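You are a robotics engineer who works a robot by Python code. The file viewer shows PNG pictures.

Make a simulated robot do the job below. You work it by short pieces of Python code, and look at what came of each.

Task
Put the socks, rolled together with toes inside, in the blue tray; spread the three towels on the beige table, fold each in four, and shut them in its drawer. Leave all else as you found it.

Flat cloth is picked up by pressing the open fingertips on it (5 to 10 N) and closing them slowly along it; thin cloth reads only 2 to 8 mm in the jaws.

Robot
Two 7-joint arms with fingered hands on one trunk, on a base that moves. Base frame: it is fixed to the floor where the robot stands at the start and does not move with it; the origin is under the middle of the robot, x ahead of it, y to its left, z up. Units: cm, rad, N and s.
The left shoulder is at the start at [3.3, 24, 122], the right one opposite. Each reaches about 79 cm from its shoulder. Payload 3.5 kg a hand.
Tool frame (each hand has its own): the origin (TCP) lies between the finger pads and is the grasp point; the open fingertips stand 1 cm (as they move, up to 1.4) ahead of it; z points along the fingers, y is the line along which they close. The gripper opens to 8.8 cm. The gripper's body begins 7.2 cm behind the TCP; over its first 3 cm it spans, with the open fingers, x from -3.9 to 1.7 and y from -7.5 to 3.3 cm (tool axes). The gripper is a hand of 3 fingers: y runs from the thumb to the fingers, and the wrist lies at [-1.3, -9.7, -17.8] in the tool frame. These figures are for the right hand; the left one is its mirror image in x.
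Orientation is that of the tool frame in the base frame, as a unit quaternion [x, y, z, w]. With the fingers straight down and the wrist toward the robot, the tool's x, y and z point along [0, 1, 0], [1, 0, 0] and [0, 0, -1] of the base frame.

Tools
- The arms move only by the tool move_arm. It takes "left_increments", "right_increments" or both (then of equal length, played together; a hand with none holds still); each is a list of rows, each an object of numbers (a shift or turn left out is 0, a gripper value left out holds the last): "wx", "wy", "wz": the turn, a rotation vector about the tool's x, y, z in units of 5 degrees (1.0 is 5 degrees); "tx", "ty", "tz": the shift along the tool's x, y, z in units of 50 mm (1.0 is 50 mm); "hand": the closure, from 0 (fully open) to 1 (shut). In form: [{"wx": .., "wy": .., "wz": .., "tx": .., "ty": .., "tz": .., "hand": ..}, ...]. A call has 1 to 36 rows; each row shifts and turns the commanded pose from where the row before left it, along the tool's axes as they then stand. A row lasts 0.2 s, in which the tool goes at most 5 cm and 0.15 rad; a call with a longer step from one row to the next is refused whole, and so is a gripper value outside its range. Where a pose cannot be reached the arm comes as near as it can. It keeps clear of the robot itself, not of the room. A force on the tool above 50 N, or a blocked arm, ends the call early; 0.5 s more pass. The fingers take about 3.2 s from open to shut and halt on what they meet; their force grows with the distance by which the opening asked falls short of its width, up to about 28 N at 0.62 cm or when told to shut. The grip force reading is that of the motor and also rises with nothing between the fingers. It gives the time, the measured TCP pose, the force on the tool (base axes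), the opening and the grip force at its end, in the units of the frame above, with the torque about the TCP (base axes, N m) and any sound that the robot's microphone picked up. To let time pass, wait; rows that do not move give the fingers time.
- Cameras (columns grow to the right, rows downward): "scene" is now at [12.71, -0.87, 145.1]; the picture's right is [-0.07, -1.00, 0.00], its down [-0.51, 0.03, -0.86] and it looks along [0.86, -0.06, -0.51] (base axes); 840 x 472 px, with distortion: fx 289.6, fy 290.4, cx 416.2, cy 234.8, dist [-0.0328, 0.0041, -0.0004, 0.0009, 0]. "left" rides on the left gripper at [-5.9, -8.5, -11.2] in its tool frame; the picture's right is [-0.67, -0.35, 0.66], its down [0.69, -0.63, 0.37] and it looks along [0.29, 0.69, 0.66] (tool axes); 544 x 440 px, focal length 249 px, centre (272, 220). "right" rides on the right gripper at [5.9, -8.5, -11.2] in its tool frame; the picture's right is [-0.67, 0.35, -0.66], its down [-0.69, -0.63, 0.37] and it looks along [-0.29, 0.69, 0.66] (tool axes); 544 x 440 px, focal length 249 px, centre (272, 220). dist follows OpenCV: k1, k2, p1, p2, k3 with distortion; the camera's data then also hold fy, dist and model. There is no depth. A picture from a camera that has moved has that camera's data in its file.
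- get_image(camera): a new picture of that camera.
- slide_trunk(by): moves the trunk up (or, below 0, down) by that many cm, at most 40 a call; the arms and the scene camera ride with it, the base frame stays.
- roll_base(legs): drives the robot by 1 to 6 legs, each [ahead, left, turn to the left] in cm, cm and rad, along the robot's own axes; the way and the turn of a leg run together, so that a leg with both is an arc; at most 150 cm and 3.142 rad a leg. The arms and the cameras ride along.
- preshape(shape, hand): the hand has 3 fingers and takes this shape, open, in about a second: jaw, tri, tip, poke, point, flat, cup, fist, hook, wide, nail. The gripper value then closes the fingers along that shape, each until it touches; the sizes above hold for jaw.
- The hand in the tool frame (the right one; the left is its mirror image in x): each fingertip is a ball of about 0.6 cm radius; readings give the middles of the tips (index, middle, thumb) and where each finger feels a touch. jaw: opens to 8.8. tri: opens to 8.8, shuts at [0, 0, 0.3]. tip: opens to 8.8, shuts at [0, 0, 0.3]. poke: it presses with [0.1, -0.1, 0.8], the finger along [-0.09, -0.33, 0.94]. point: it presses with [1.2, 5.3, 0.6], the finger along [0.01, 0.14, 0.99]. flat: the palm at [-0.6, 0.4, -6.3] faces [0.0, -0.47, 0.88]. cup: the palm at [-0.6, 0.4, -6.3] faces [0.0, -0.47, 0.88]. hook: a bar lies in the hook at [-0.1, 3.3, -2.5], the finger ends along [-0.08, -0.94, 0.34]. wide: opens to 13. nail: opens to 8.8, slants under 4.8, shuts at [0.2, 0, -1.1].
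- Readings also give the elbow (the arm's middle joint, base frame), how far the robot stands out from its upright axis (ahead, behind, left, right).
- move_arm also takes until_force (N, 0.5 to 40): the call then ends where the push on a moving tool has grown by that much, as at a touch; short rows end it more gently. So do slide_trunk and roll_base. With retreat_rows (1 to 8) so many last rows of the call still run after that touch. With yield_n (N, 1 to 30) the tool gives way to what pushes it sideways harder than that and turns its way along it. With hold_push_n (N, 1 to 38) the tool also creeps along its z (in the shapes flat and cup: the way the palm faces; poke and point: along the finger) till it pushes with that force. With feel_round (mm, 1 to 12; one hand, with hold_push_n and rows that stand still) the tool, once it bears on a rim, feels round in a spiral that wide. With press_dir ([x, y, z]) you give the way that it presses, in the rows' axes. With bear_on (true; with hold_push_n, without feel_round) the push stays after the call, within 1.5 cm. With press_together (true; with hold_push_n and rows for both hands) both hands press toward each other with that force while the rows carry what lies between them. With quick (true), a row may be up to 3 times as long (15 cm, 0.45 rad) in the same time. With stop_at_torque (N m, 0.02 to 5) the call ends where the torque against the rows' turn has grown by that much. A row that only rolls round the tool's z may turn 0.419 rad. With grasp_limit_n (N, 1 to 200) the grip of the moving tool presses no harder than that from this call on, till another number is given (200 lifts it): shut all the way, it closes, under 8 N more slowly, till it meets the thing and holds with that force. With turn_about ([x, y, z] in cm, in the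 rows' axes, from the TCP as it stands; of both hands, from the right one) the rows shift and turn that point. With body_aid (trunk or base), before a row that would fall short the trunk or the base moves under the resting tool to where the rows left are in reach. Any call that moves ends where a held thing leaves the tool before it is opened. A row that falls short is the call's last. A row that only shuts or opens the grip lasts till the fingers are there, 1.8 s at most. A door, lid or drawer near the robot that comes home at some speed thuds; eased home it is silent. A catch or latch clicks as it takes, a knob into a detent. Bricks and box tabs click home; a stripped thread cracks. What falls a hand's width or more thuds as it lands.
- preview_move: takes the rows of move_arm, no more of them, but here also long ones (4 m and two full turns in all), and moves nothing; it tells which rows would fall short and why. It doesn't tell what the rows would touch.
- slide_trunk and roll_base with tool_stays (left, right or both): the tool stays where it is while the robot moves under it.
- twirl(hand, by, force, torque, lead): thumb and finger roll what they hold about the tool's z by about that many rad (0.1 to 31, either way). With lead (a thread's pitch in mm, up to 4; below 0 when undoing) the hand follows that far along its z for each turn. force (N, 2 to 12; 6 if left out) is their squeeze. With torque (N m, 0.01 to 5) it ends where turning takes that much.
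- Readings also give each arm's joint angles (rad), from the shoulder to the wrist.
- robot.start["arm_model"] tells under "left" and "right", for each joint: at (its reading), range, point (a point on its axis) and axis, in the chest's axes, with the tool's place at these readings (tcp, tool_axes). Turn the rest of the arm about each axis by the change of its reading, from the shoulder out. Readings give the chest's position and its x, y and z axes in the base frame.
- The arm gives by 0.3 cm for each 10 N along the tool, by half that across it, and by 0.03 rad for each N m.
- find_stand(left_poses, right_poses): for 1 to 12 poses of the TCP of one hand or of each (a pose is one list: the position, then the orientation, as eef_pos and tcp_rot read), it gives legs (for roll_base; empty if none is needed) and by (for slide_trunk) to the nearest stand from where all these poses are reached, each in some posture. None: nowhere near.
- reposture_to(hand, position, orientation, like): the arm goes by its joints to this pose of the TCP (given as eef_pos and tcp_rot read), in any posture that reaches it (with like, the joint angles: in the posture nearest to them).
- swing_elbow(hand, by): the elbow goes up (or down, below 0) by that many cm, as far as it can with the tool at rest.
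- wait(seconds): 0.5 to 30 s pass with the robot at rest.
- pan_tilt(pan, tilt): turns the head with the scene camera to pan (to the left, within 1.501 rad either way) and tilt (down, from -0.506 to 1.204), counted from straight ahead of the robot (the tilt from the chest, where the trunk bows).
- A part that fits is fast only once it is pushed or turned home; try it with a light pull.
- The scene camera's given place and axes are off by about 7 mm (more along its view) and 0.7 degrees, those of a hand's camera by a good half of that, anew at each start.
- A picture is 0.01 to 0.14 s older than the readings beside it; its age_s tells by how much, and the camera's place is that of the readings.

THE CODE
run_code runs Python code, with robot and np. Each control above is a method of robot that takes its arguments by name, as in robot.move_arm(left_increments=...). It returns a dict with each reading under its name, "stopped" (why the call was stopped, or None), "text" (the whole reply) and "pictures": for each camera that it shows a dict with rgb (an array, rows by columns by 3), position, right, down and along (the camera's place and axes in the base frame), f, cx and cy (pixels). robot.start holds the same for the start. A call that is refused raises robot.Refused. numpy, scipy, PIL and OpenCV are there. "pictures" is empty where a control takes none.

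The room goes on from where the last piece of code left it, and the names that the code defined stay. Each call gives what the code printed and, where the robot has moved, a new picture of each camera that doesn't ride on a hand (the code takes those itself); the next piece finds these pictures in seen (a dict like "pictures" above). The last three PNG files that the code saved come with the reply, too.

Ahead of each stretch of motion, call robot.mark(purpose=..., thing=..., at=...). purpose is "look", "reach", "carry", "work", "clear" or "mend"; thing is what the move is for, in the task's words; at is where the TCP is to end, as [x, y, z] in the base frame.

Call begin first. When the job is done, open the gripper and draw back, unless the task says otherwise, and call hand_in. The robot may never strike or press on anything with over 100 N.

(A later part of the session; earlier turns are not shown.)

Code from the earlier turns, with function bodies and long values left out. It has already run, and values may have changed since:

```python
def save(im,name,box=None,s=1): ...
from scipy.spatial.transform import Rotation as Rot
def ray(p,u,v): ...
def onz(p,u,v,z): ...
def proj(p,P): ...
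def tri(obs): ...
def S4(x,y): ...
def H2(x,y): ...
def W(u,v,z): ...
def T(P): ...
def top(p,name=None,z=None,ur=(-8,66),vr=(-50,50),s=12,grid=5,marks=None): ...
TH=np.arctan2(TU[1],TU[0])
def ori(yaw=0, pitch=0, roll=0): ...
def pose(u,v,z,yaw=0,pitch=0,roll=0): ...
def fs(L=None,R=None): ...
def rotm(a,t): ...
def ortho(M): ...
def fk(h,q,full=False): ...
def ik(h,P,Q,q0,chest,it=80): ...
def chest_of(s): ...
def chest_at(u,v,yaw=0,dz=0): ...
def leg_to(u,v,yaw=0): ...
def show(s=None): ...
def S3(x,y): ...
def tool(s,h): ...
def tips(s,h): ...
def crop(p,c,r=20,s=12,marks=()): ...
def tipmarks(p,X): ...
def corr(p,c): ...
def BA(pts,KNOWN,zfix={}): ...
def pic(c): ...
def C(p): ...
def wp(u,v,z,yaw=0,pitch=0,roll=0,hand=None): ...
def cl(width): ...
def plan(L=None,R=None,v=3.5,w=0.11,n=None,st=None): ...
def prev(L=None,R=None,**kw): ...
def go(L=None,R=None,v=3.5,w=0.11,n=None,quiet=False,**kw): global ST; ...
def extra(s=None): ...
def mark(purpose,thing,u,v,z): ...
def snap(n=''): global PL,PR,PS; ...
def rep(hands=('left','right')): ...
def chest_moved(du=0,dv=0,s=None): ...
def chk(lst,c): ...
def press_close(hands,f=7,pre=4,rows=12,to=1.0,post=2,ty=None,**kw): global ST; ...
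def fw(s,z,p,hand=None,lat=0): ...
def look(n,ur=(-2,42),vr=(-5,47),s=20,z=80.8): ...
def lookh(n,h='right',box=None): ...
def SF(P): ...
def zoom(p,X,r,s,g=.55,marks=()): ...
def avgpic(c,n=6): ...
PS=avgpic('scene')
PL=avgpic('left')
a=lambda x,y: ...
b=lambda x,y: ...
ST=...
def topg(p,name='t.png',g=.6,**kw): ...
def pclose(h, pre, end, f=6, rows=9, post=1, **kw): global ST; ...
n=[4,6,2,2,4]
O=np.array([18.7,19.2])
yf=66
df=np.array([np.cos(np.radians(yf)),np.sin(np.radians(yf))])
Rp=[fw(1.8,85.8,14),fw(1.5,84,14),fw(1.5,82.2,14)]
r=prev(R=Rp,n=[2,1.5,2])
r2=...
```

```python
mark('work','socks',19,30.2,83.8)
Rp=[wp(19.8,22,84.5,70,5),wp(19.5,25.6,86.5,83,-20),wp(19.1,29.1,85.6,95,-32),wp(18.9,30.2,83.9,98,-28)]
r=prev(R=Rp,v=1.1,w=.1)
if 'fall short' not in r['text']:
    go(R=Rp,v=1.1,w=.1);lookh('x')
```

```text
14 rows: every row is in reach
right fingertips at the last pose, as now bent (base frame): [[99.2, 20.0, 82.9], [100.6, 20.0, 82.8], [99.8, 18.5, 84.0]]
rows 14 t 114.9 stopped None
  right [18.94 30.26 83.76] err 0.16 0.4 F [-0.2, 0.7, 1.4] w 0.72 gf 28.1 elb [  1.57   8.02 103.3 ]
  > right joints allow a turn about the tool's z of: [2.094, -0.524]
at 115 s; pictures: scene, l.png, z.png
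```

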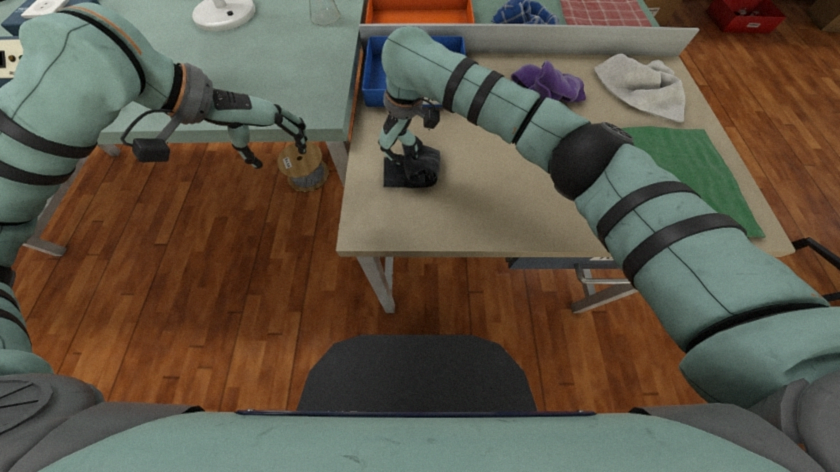

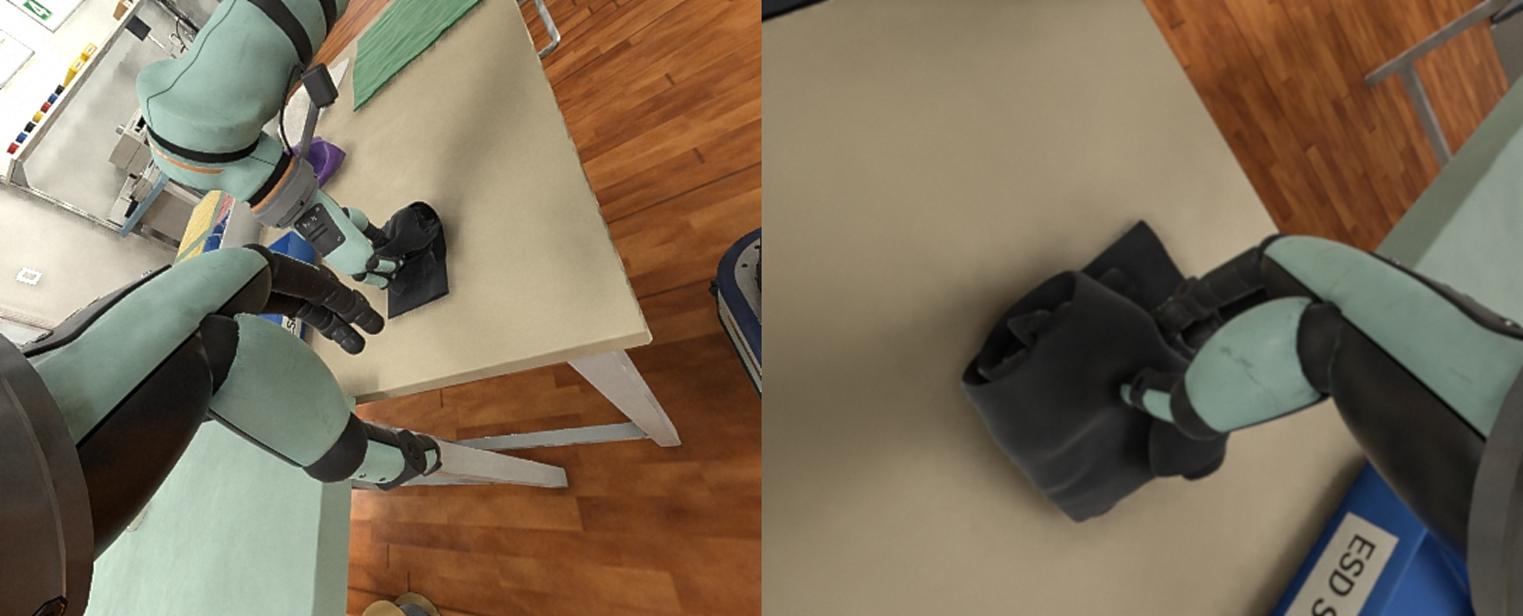

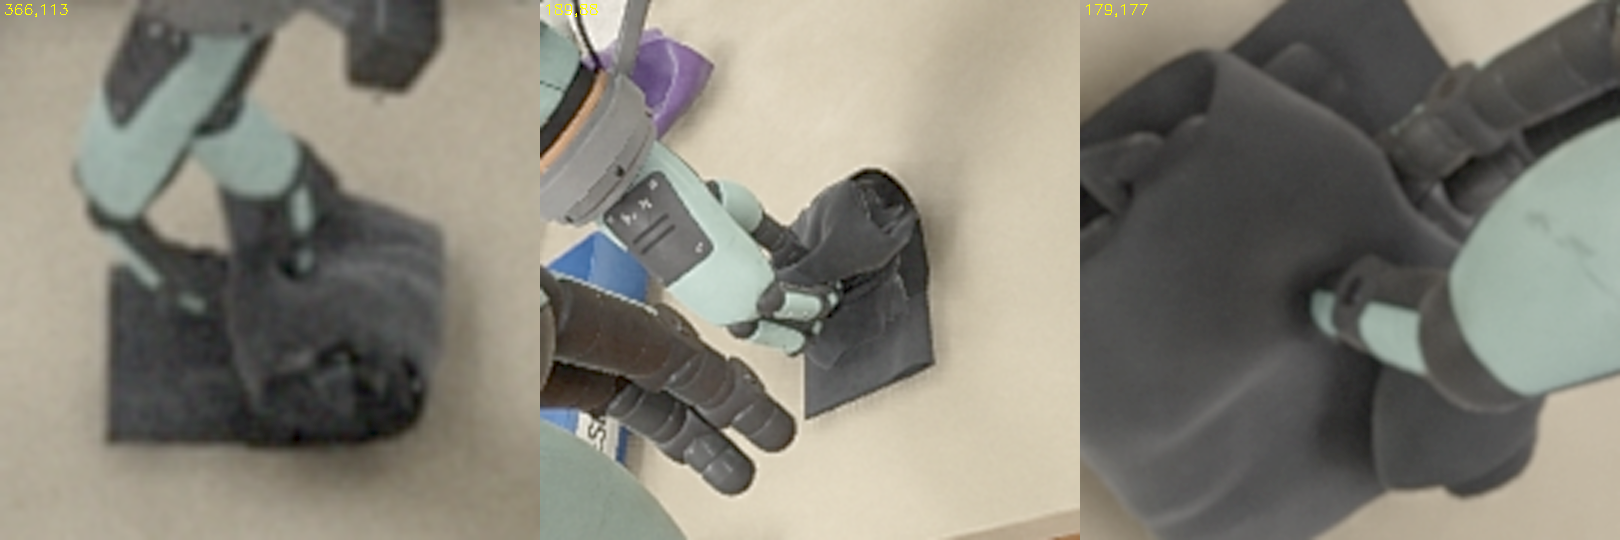

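```python
O=np.array([18.7,30.8]);yf=96;df=np.array([np.cos(np.radians(yf)),np.sin(np.radians(yf))])
Rp=[fw(0,82.8,-14),fw(1.6,83.0,3,cl(3.6)),fw(2.6,84.3,6),fw(2.8,86,8),wp(18.4,29.5,88,92,10,hand=cl(7))]
n=[4,6,2,2,6]
r=prev(R=Rp,n=n)
if 'fall short' not in r['text']:
    go(R=Rp,n=n);lookh('y');topg(avgpic('scene',4),z=82,ur=(6,32),vr=(14,44),s=30)
```

```text
20 rows: every row is in reach
right fingertips at the last pose, as now bent (base frame): [[98.5, 19.6, 87.9], [99.9, 19.3, 87.9], [98.7, 17.7, 87.7]]
rows 20 t 119.7 stopped None
  right [18.42 29.5  87.98] err 0.03 0.6 F [-2.7, 1.5, 2.2] w 6.95 gf 0.0 elb [-1.73 -0.85 97.6 ]
  > right joints allow a turn about the tool's z of: [2.443, -1.222]
at 120 s; pictures: scene, l.png, z.png, t.png
```

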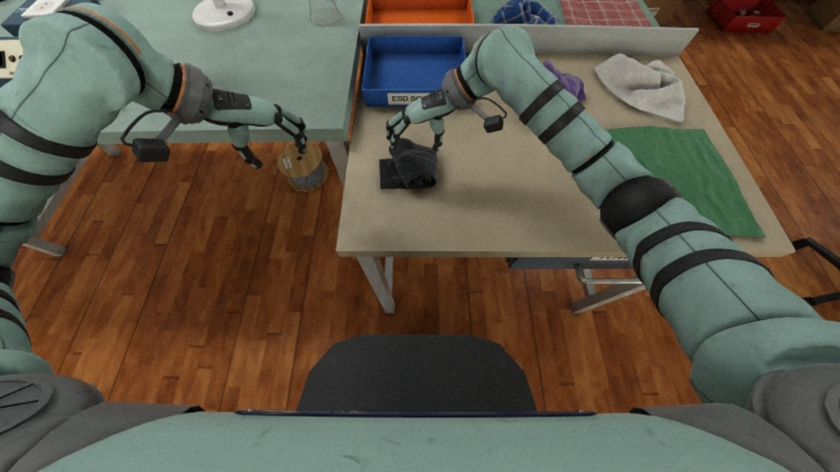

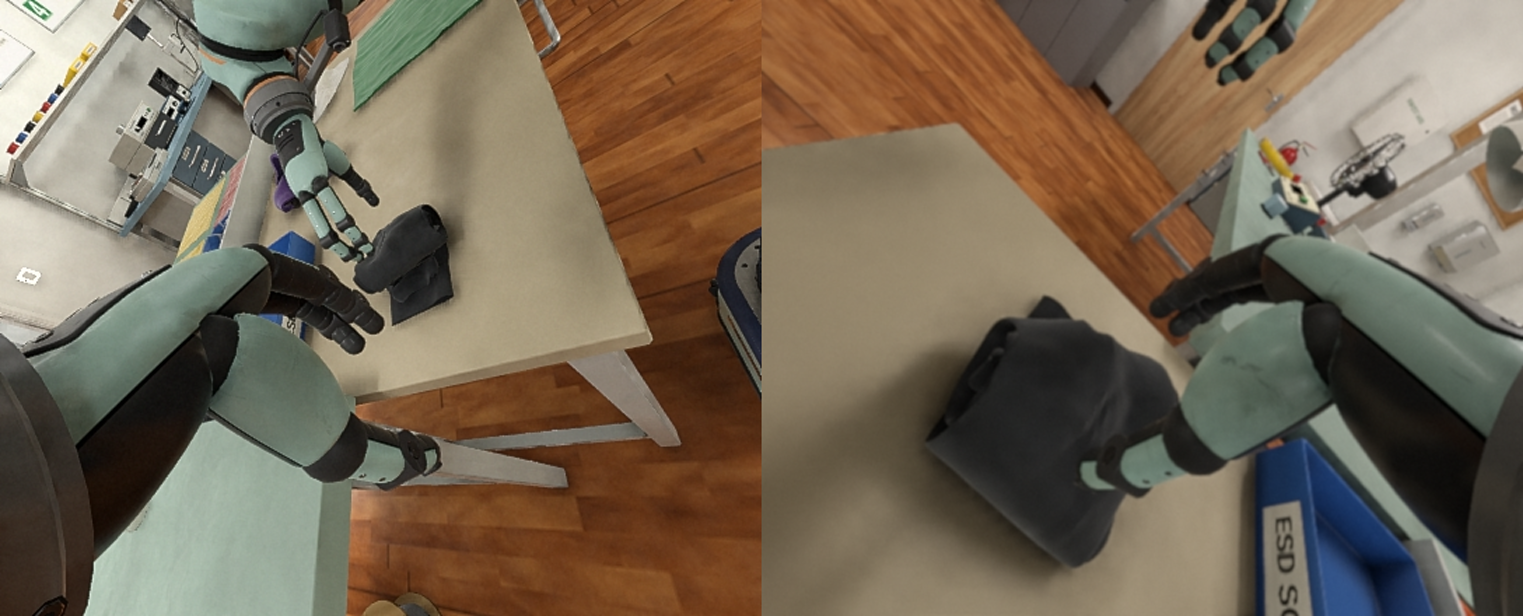

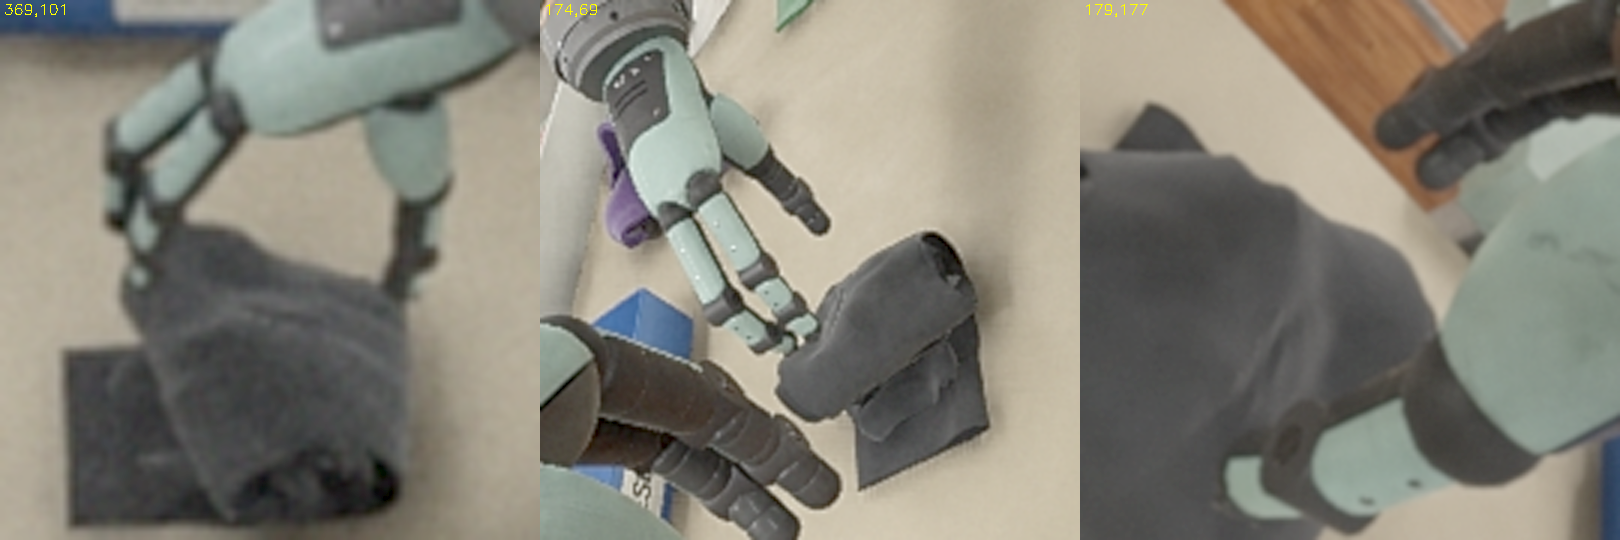

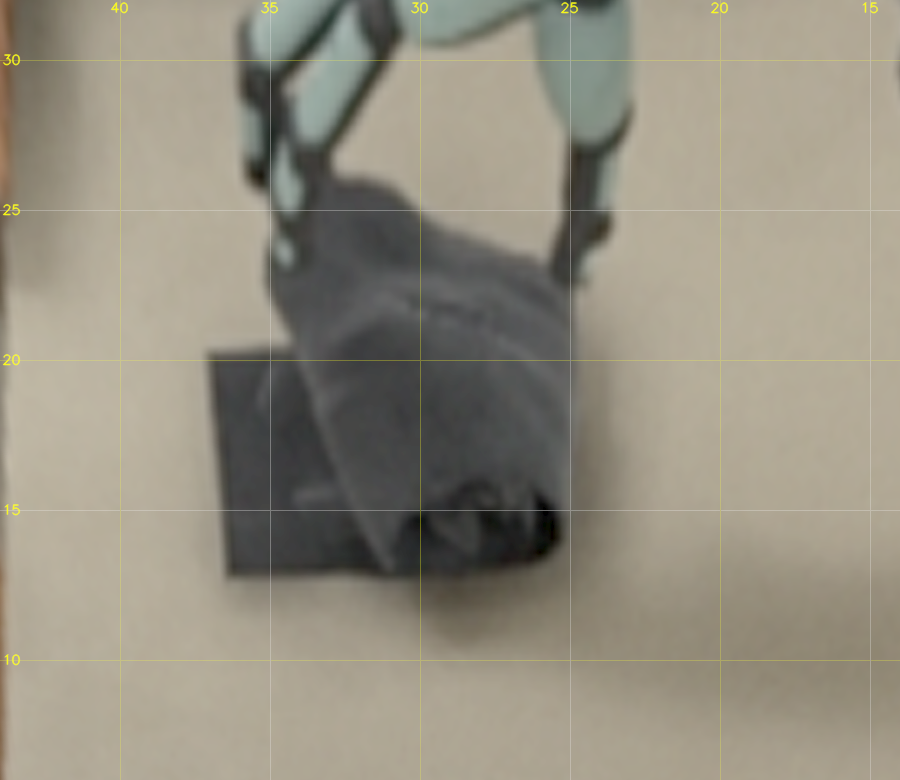

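```python
O=np.array([18.3,29.0]);yf=97;df=np.array([np.cos(np.radians(yf)),np.sin(np.radians(yf))])
mark('reach','socks',*O,81.8)
Rp=[fw(0,86,7,0.0),fw(0,81.8,6),fw(0,81.9,10,cl(3.8))]
n=[4,4,10]
r=prev(R=Rp,n=n)
if 'fall short' not in r['text']:
    go(R=Rp,n=n,grasp_limit_n=8);rep(['right']);lookh('z')
```

```text
18 rows: every row is in reach
right fingertips at the last pose, as now bent (base frame): [[98.7, 22.1, 82.2], [100.1, 21.8, 82.3], [98.1, 14.0, 80.9]]
rows 18 t 124.1 stopped None
  right [18.33 28.99 81.91] err 0.03 0.5 F [-1.1, 1.2, 0.7] w 3.23 gf 3.5 elb [-2.87  0.29 95.5 ]
  > right joints allow a turn about the tool's z of: [2.618, -0.873]
t 124.1 stopped None
  right [18.33 28.99 81.91] F [-1.1, 1.2, 0.7] w 3.23 gf 3.5 tips [[0.52, 1.98, 0.26], [-0.89, 2.46, 0.21], [-0.01, -1.78, 0.17]]
  > right joints allow a turn about the tool's z of: [2.618, -0.873]
at 124 s; pictures: scene, l.png, z.png
```

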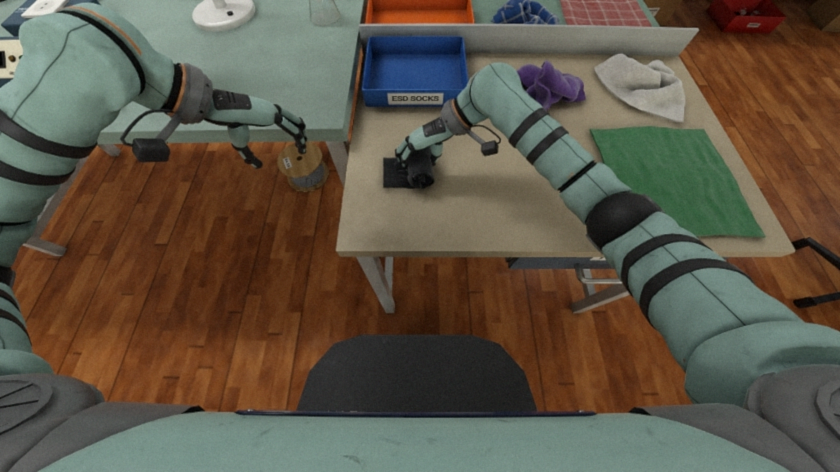

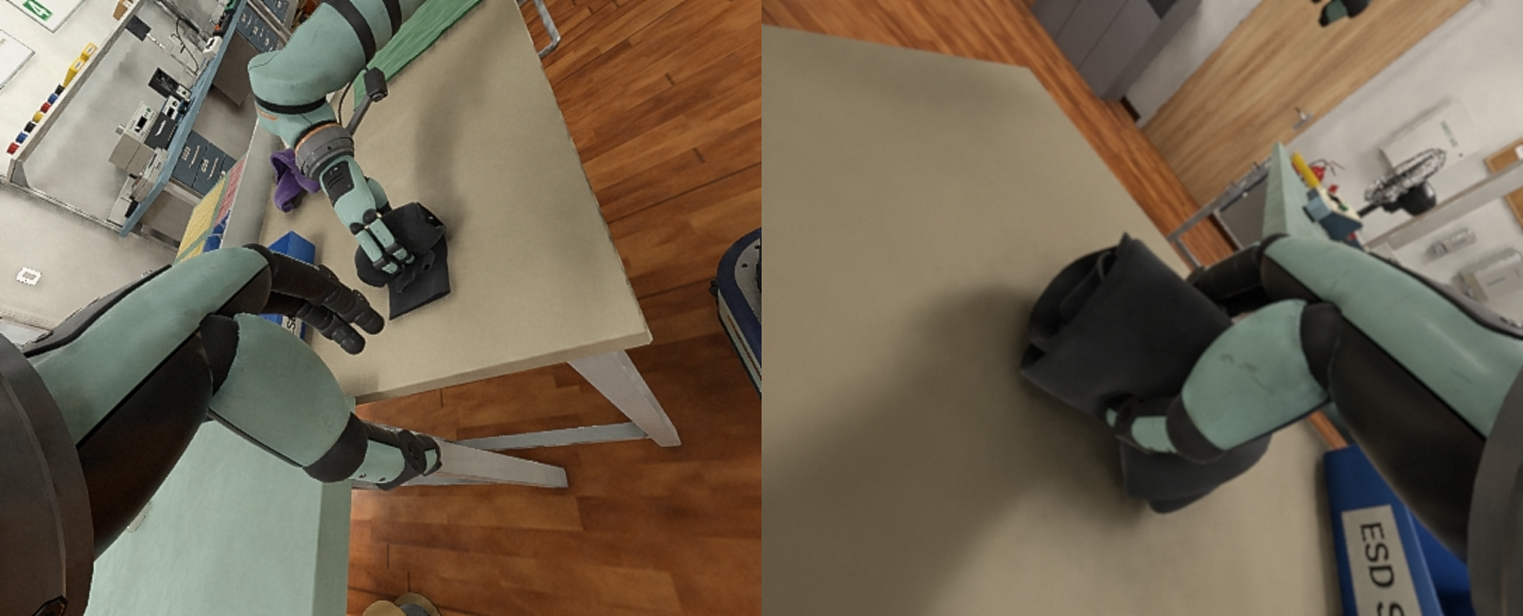

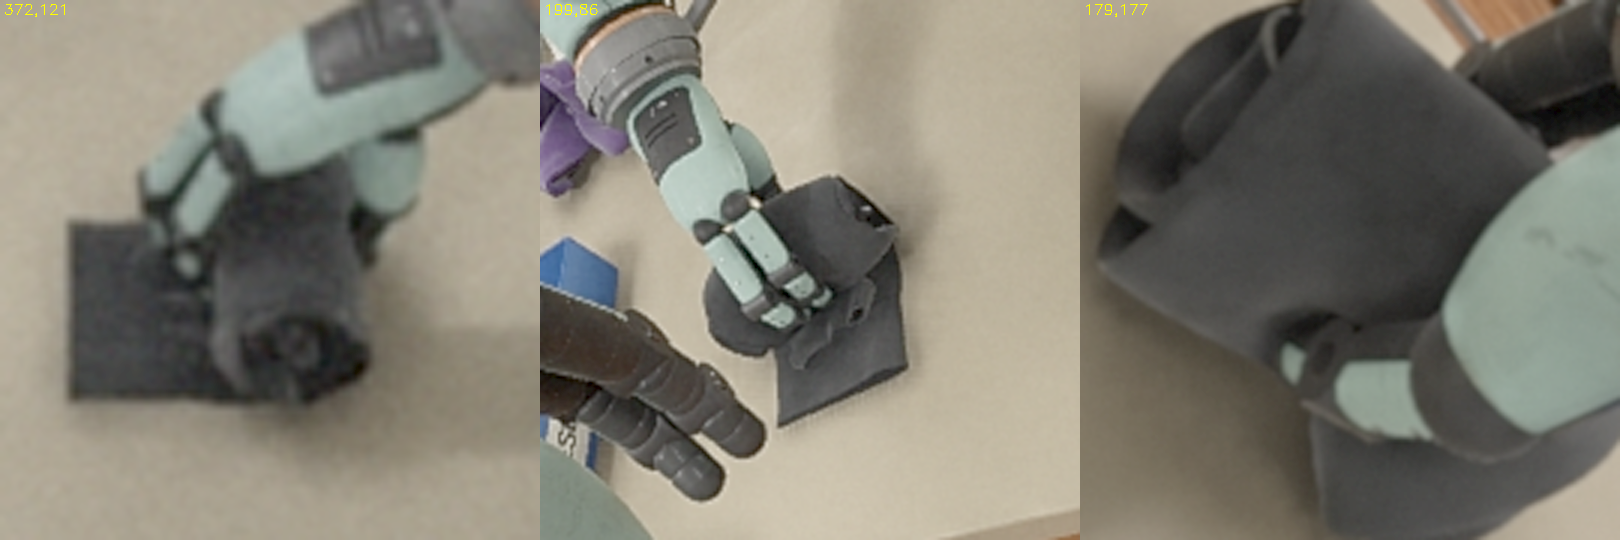

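```python
mark('carry','socks',52,27,83)
Rp=[fw(0,85,14),wp(21,28,93,55,25),wp(26,27,95,15,28)]
r=prev(R=Rp,v=[1.2,2.5,2.5])
if 'fall short' not in r['text']:
    go(R=Rp,v=[1.2,2.5,2.5]);lookh('a1')
```

```text
17 rows: every row is in reach
right fingertips at the last pose, as now bent (base frame): [[107.5, 14.4, 95.6], [107.7, 13.0, 95.8], [104.0, 13.9, 93.9]]
rows 17 t 128.3 stopped None
  right [25.99 26.96 94.92] err 0.09 0.3 F [-3.8, 1.5, 1.5] w 3.31 gf 0.7 elb [-6.4   3.37 90.7 ]
  > right joints allow a turn about the tool's z of: [0.873, -4.887]
at 129 s; pictures: scene, l.png, z.png
```

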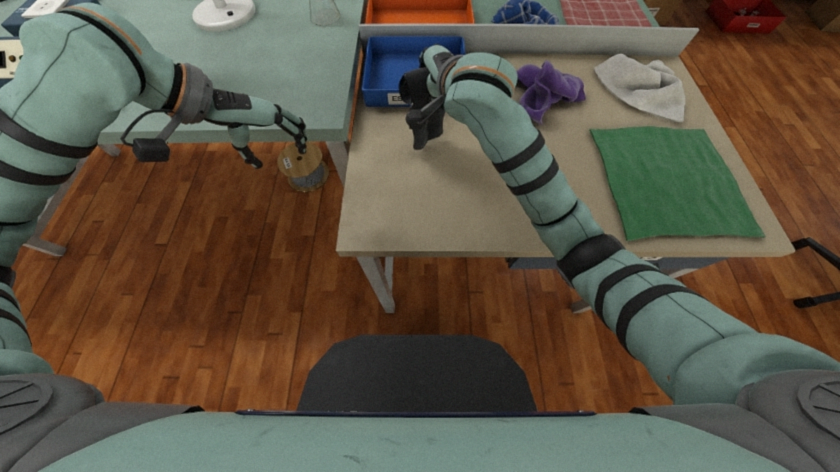

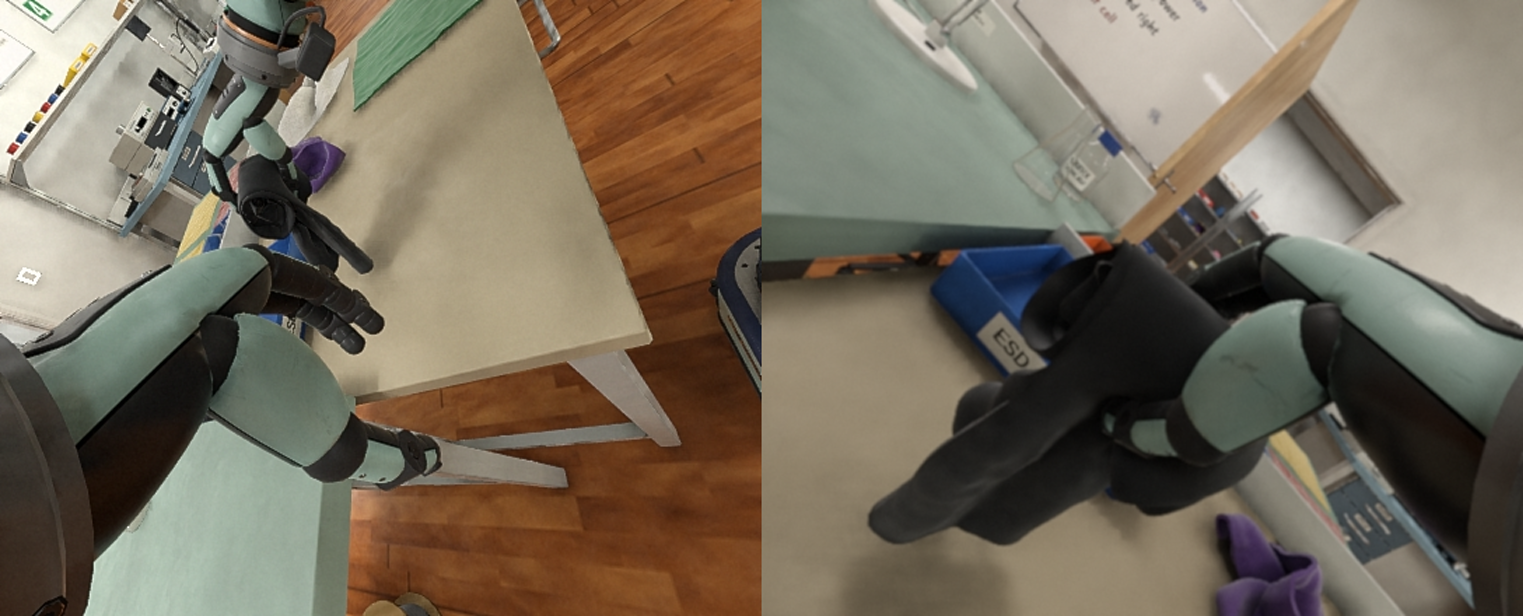

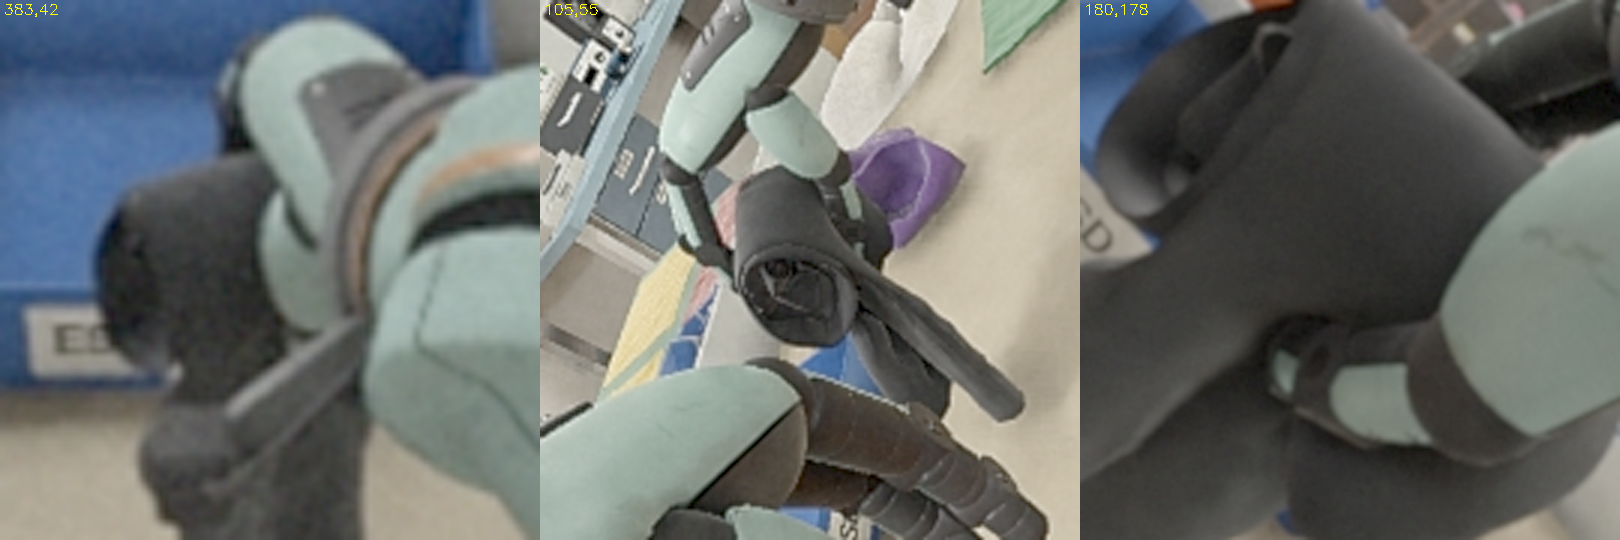

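```python
def chest_for(u,v,yaw=0,s=None):
    s=s or ST;p,R=chest_of(s);x,y,h=s['robot x, y, heading'];Rz=Rot.from_euler('z',TH+np.radians(yaw)-h).as_matrix()
    return W(u,v,0)+Rz@(p-[x,y,0]),Rz@R
L_=[('right',(57,27,91,0,28)),('right',(48,27,82.7,0,14)),('right',(53,27,82.5,0,12)),('right',(53,27,82.5,0,-5))]
for st in[(-27,28.5,20),(-26,30,28),(-26,40,0),(-28,36,15)]:
    print(st);chk(L_,chest_for(*st))
# where the cuffs hang
X,e=tri([(PL,372/1.4,268/1.4),(PR,(880-762)/1.4,525/1.4)]);print(T(X),e)
X,e=tri([(PL,372/1.4,268/1.4),(PS,418,148)]);print(T(X),e)
X,e=tri([(PL,334/1.4,268/1.4),(PR,(1003-762)/1.4,543/1.4)]);print(T(X),e)
```

```text
(-27, 28.5, 20)
right (57, 27, 91, 0, 28) [ 1.15  0.61 -0.58  0.96  0.33 -1.01  1.27] ok 0.0 elb [ 16.69   9.12 101.16]
right (48, 27, 82.7, 0, 14) [ 0.96  0.66 -0.62  1.27  0.58 -1.31  1.4 ] ok 0.0 elb [14.24  5.16 97.15]
right (53, 27, 82.5, 0, 12) [ 1.12  0.59 -0.66  0.88  0.62 -1.09  1.2 ] ok 0.0 elb [ 16.22   9.51 100.1 ]
right (53, 27, 82.5, 0, -5) [ 1.43  0.45 -0.84  0.25  1.16 -1.05  0.78] ERR 0.3 elb [ 17.57  17.34 106.7 ]
(-26, 30, 28)
right (57, 27, 91, 0, 28) [ 0.9   0.86 -0.46  1.27  0.42 -1.14  1.35] ok 0.0 elb [18.59  6.83 99.66]
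right (48, 27, 82.7, 0, 14) [ 0.74  0.89 -0.52  1.51  0.65 -1.38  1.5 ] ok 0.0 elb [16.12  3.48 97.2 ]
right (53, 27, 82.5, 0, 12) [ 0.88  0.85 -0.55  1.21  0.69 -1.21  1.33] ok 0.0 elb [18.16  6.88 98.8 ]
right (53, 27, 82.5, 0, -5) [ 1.09  0.83 -0.66  0.9   1.12 -1.32  1.1 ] ok 0.0 elb [ 20.56  10.57 102.73]
(-26, 40, 0)
right (57, 27, 91, 0, 28) [ 1.5   0.24 -0.76  0.25  0.49 -0.46  0.83] ok 0.1 elb [ 12.11  20.94 107.22]
right (48, 27, 82.7, 0, 14) [ 1.16  0.43 -0.73  0.96  0.61 -1.01  1.06] ok 0.0 elb [ 8.97 12.23 99.08]
right (53, 27, 82.5, 0, 12) [ 1.46  0.24 -1.01  0.25  0.99 -0.62  0.69] ERR 0.7 elb [ 11.63  20.79 105.19]
right (53, 27, 82.5, 0, -5) [ 1.56  0.29 -1.51  0.25  1.76 -0.86  0.61] ERR 3.9 elb [ 12.2   20.54 107.39]
(-28, 36, 15)
right (57, 27, 91, 0, 28) [ 1.18  0.61 -0.57  0.85  0.38 -0.84  1.09] ok 0.0 elb [ 14.21  13.27 102.  ]
right (48, 27, 82.7, 0, 14) [ 0.97  0.69 -0.62  1.21  0.62 -1.16  1.23] ok 0.0 elb [11.28  8.54 97.83]
right (53, 27, 82.5, 0, 12) [ 1.16  0.59 -0.66  0.77  0.69 -0.94  1.  ] ok 0.0 elb [ 13.87  13.82 101.04]
right (53, 27, 82.5, 0, -5) [ 1.45  0.5  -1.13  0.25  1.48 -0.96  0.65] ERR 1.3 elb [ 15.6   20.22 106.97]
[23.46 29.38 81.67] [array([ 1.1, -0.4]), array([ 2.5, -3.5])]
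[24.19 28.76 81.01] [array([ 0.6, -0. ]), array([-0. , -0.5])]
[30.65 24.03 79.76] [array([ 8.9, -4.2]), array([  9.8, -25. ])]
at 129 s; pictures: none, as the robot has not moved
```

```python
Rp=[wp(34,27,101,3,28,hand=cl(2.8))]
r=prev(R=Rp,v=2)
if 'fall short' not in r['text']:
    go(R=Rp,v=2)
    ST=robot.roll_base(legs=[leg_to(-27,29,25)],tool_stays='right');show();extra();lookh('a2')
```

```text
6 rows: every row is in reach
right fingertips at the last pose, as now bent (base frame): [[115.3, 11.9, 101.8], [115.1, 10.5, 101.8], [111.6, 12.2, 99.9]]
rows 6 t 131.6 stopped None
  right [ 34.01  26.93 101.11] err 0.13 0.3 F [1.1, 0.7, 0.1] w 2.43 gf 2.0 elb [-0.31  6.16 98.9 ]
  > right joints allow a turn about the tool's z of: [1.222, -1.92]
t 135.9 stopped None
left T [ 4.25 67.27 96.45] F [0.7, -0.5, 0.6] w 5.28 gf 0.1 q [0.731, 1.169, -0.278, 2.128, 2.016, -1.574, 0.295] elb [-28.11  83.17 103.9 ]
right T [ 34.08  27.09 101.08] F [-0.7, 1.0, 1.3] w 2.17 gf 0.7 q [0.667, 0.389, -0.024, 2.262, 0.579, -2.18, 1.258] elb [ 9.4  10.14 88.9 ]
base [-26.92  29.49] 25.2 out [57.0, 25.0, 57.0, 39.0] chest [-24.57  30.52 112.48] [0.9701, 0.173, -0.17]
at 137 s; pictures: scene, l.png, z.png
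```

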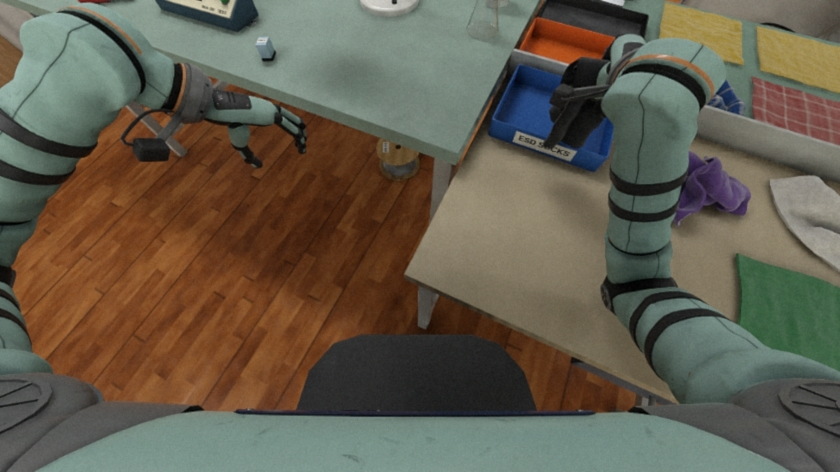

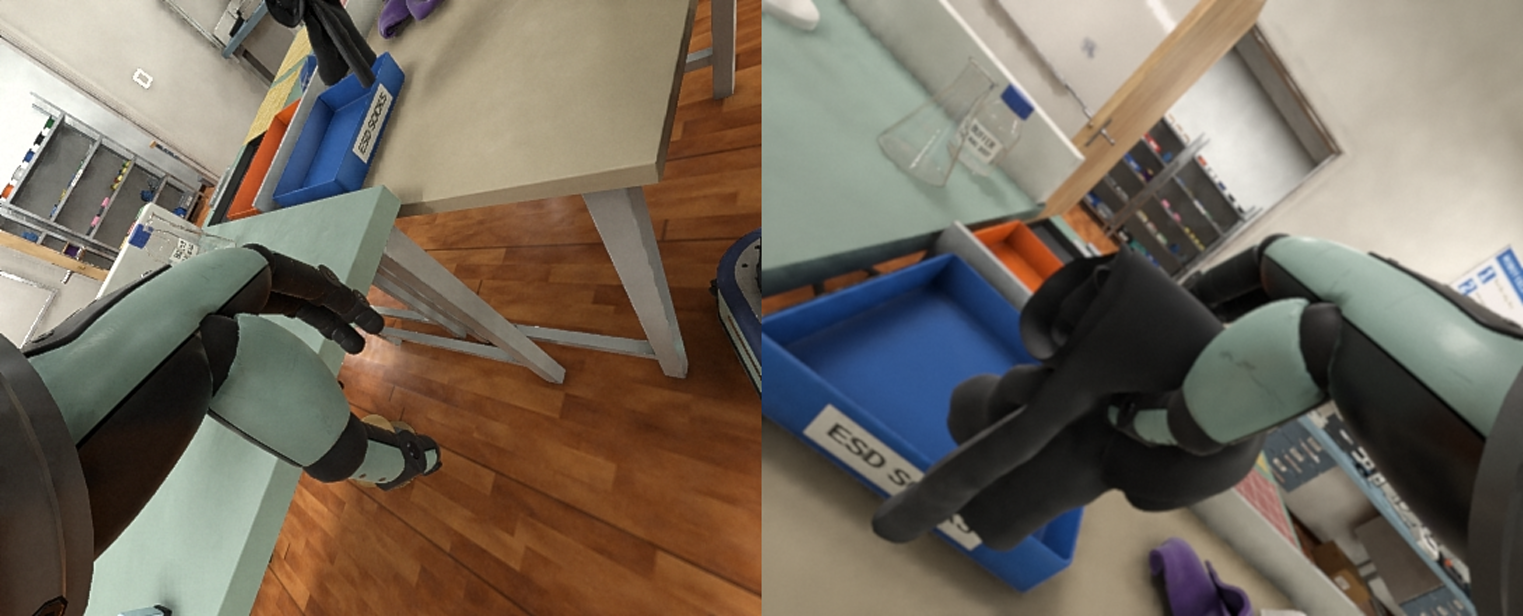

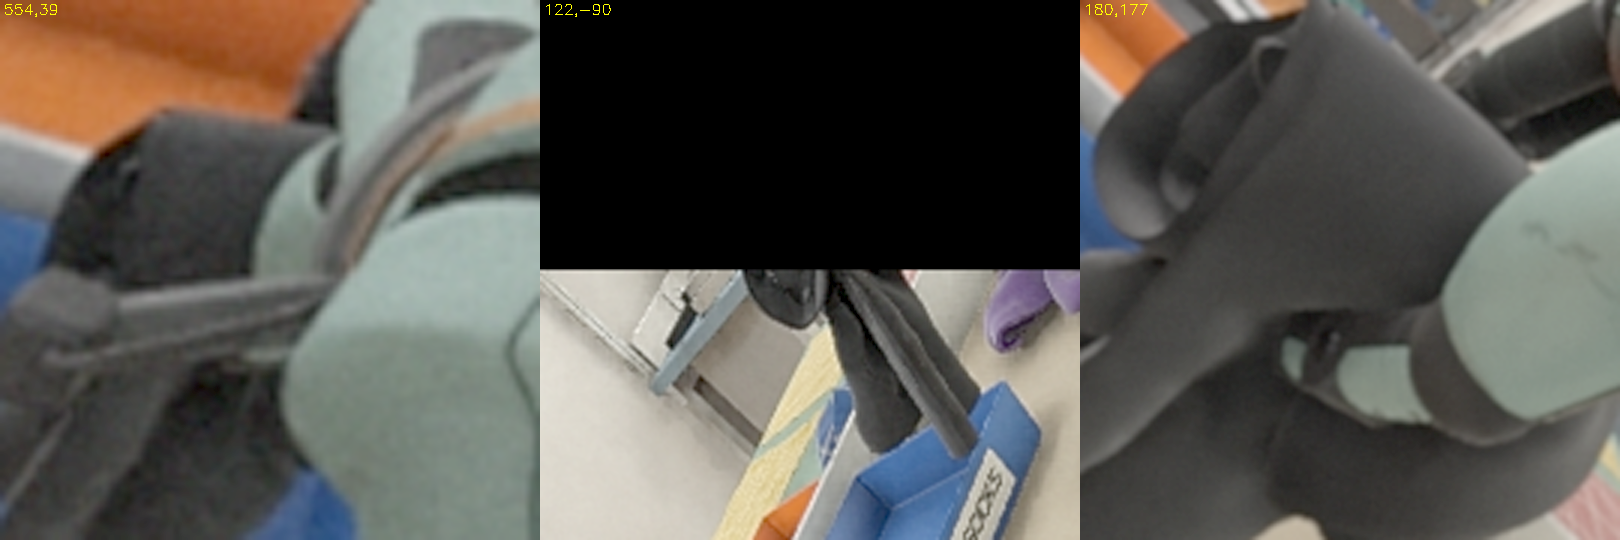

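```python
mark('carry','socks',48,28,83)
Rp=[wp(50,28,101,0,28),wp(56.3,28,98.5,0,28),wp(56,28,93.6,0,28),wp(52,28,92,0,25),wp(48.5,28,88.8,0,20),wp(47,28,85.3,0,16)]
v=[3.5,2.5,2,1.5,1.5,1.5]
r=prev(R=Rp,v=v)
if 'fall short' not in r['text']:
    go(R=Rp,v=v);lookh('a3')
```

```text
19 rows: every row is in reach
right fingertips at the last pose, as now bent (base frame): [[127.9, 9.5, 85.4], [127.6, 8.2, 85.5], [124.6, 9.9, 84.5]]
rows 19 t 140.9 stopped None
  right [46.97 27.97 85.23] err 0.08 0.3 F [0.7, -0.6, -0.2] w 2.17 gf 0.0 elb [12.09  8.17 91.5 ]
  > right joints allow a turn about the tool's z of: [1.745, -2.094]
at 141 s; pictures: scene, l.png, z.png
```

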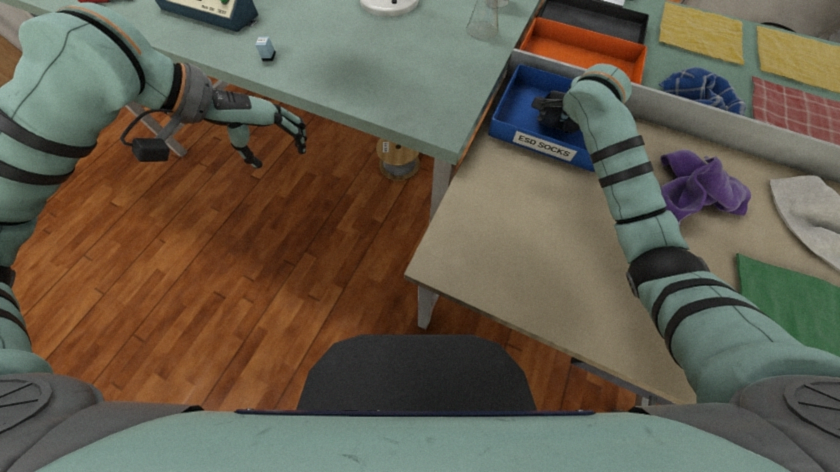

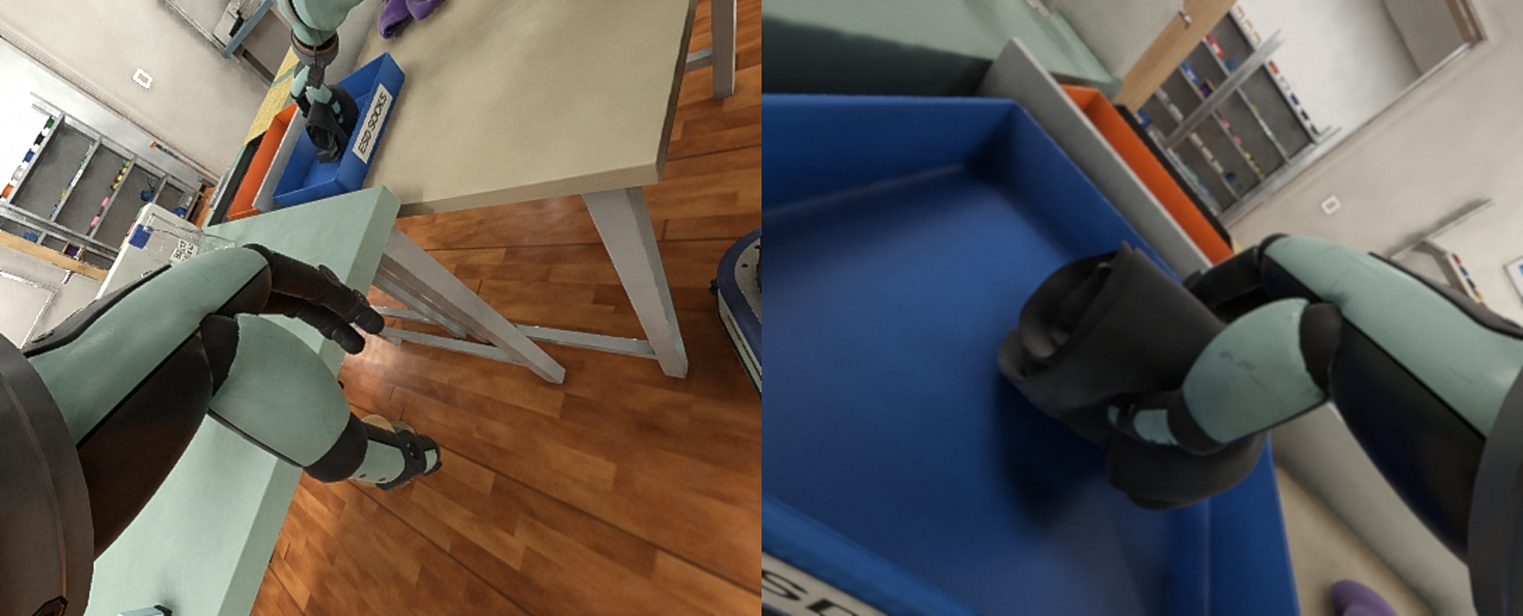

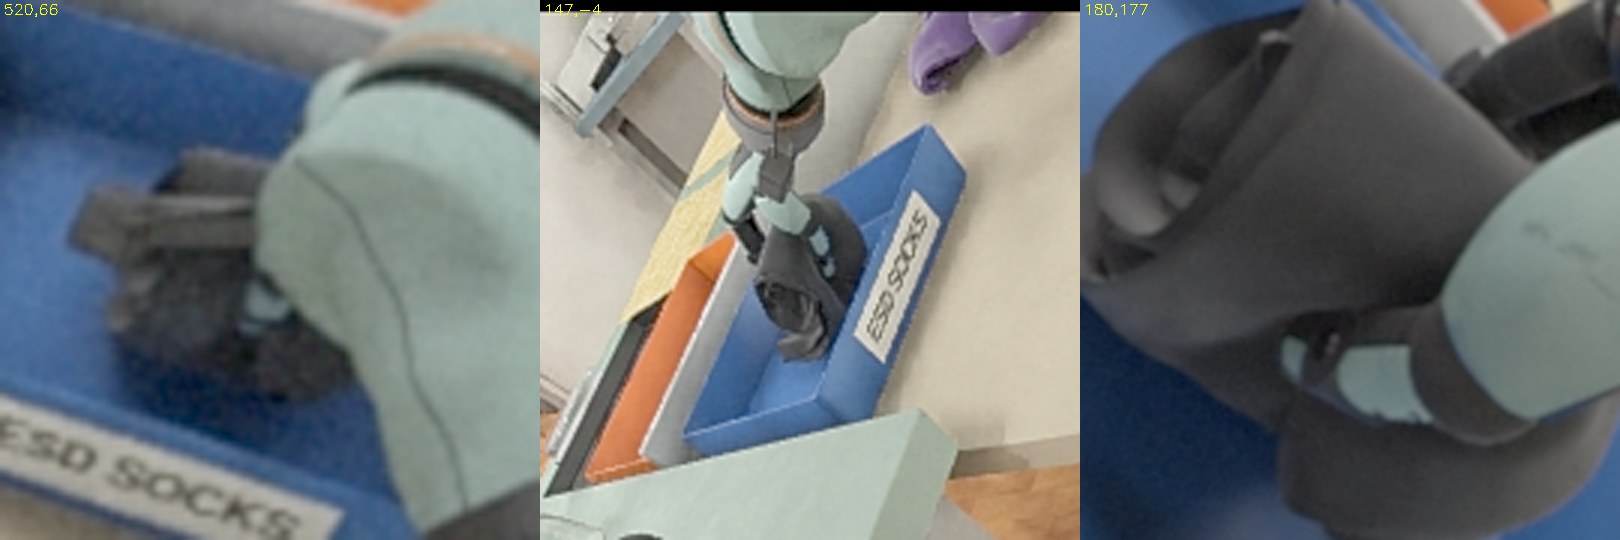

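```python
mark('carry','socks',53.3,28,82.6)
Rp=[wp(48.5,28,83,0,12),wp(51,28,82.6,0,3),wp(53.3,28,82.6,0,-4)]
r=prev(R=Rp,v=1,w=.06)
if 'fall short' not in r['text']:
    go(R=Rp,v=1,w=.06,until_force=7);lookh('a4')
```

```text
8 rows: every row is in reach
right fingertips at the last pose, as now bent (base frame): [[134.0, 7.9, 82.2], [133.7, 6.6, 82.2], [130.6, 8.3, 82.5]]
rows 8 t 144.7 stopped None
  right [53.42 27.99 82.69] err 0.15 0.1 F [-3.1, 1.7, 0.5] w 2.17 gf 0.8 elb [ 18.26  15.23 100.9 ]
  > right joints allow a turn about the tool's z of: [0.349, -0.698]
at 145 s; pictures: scene, l.png, z.png
```

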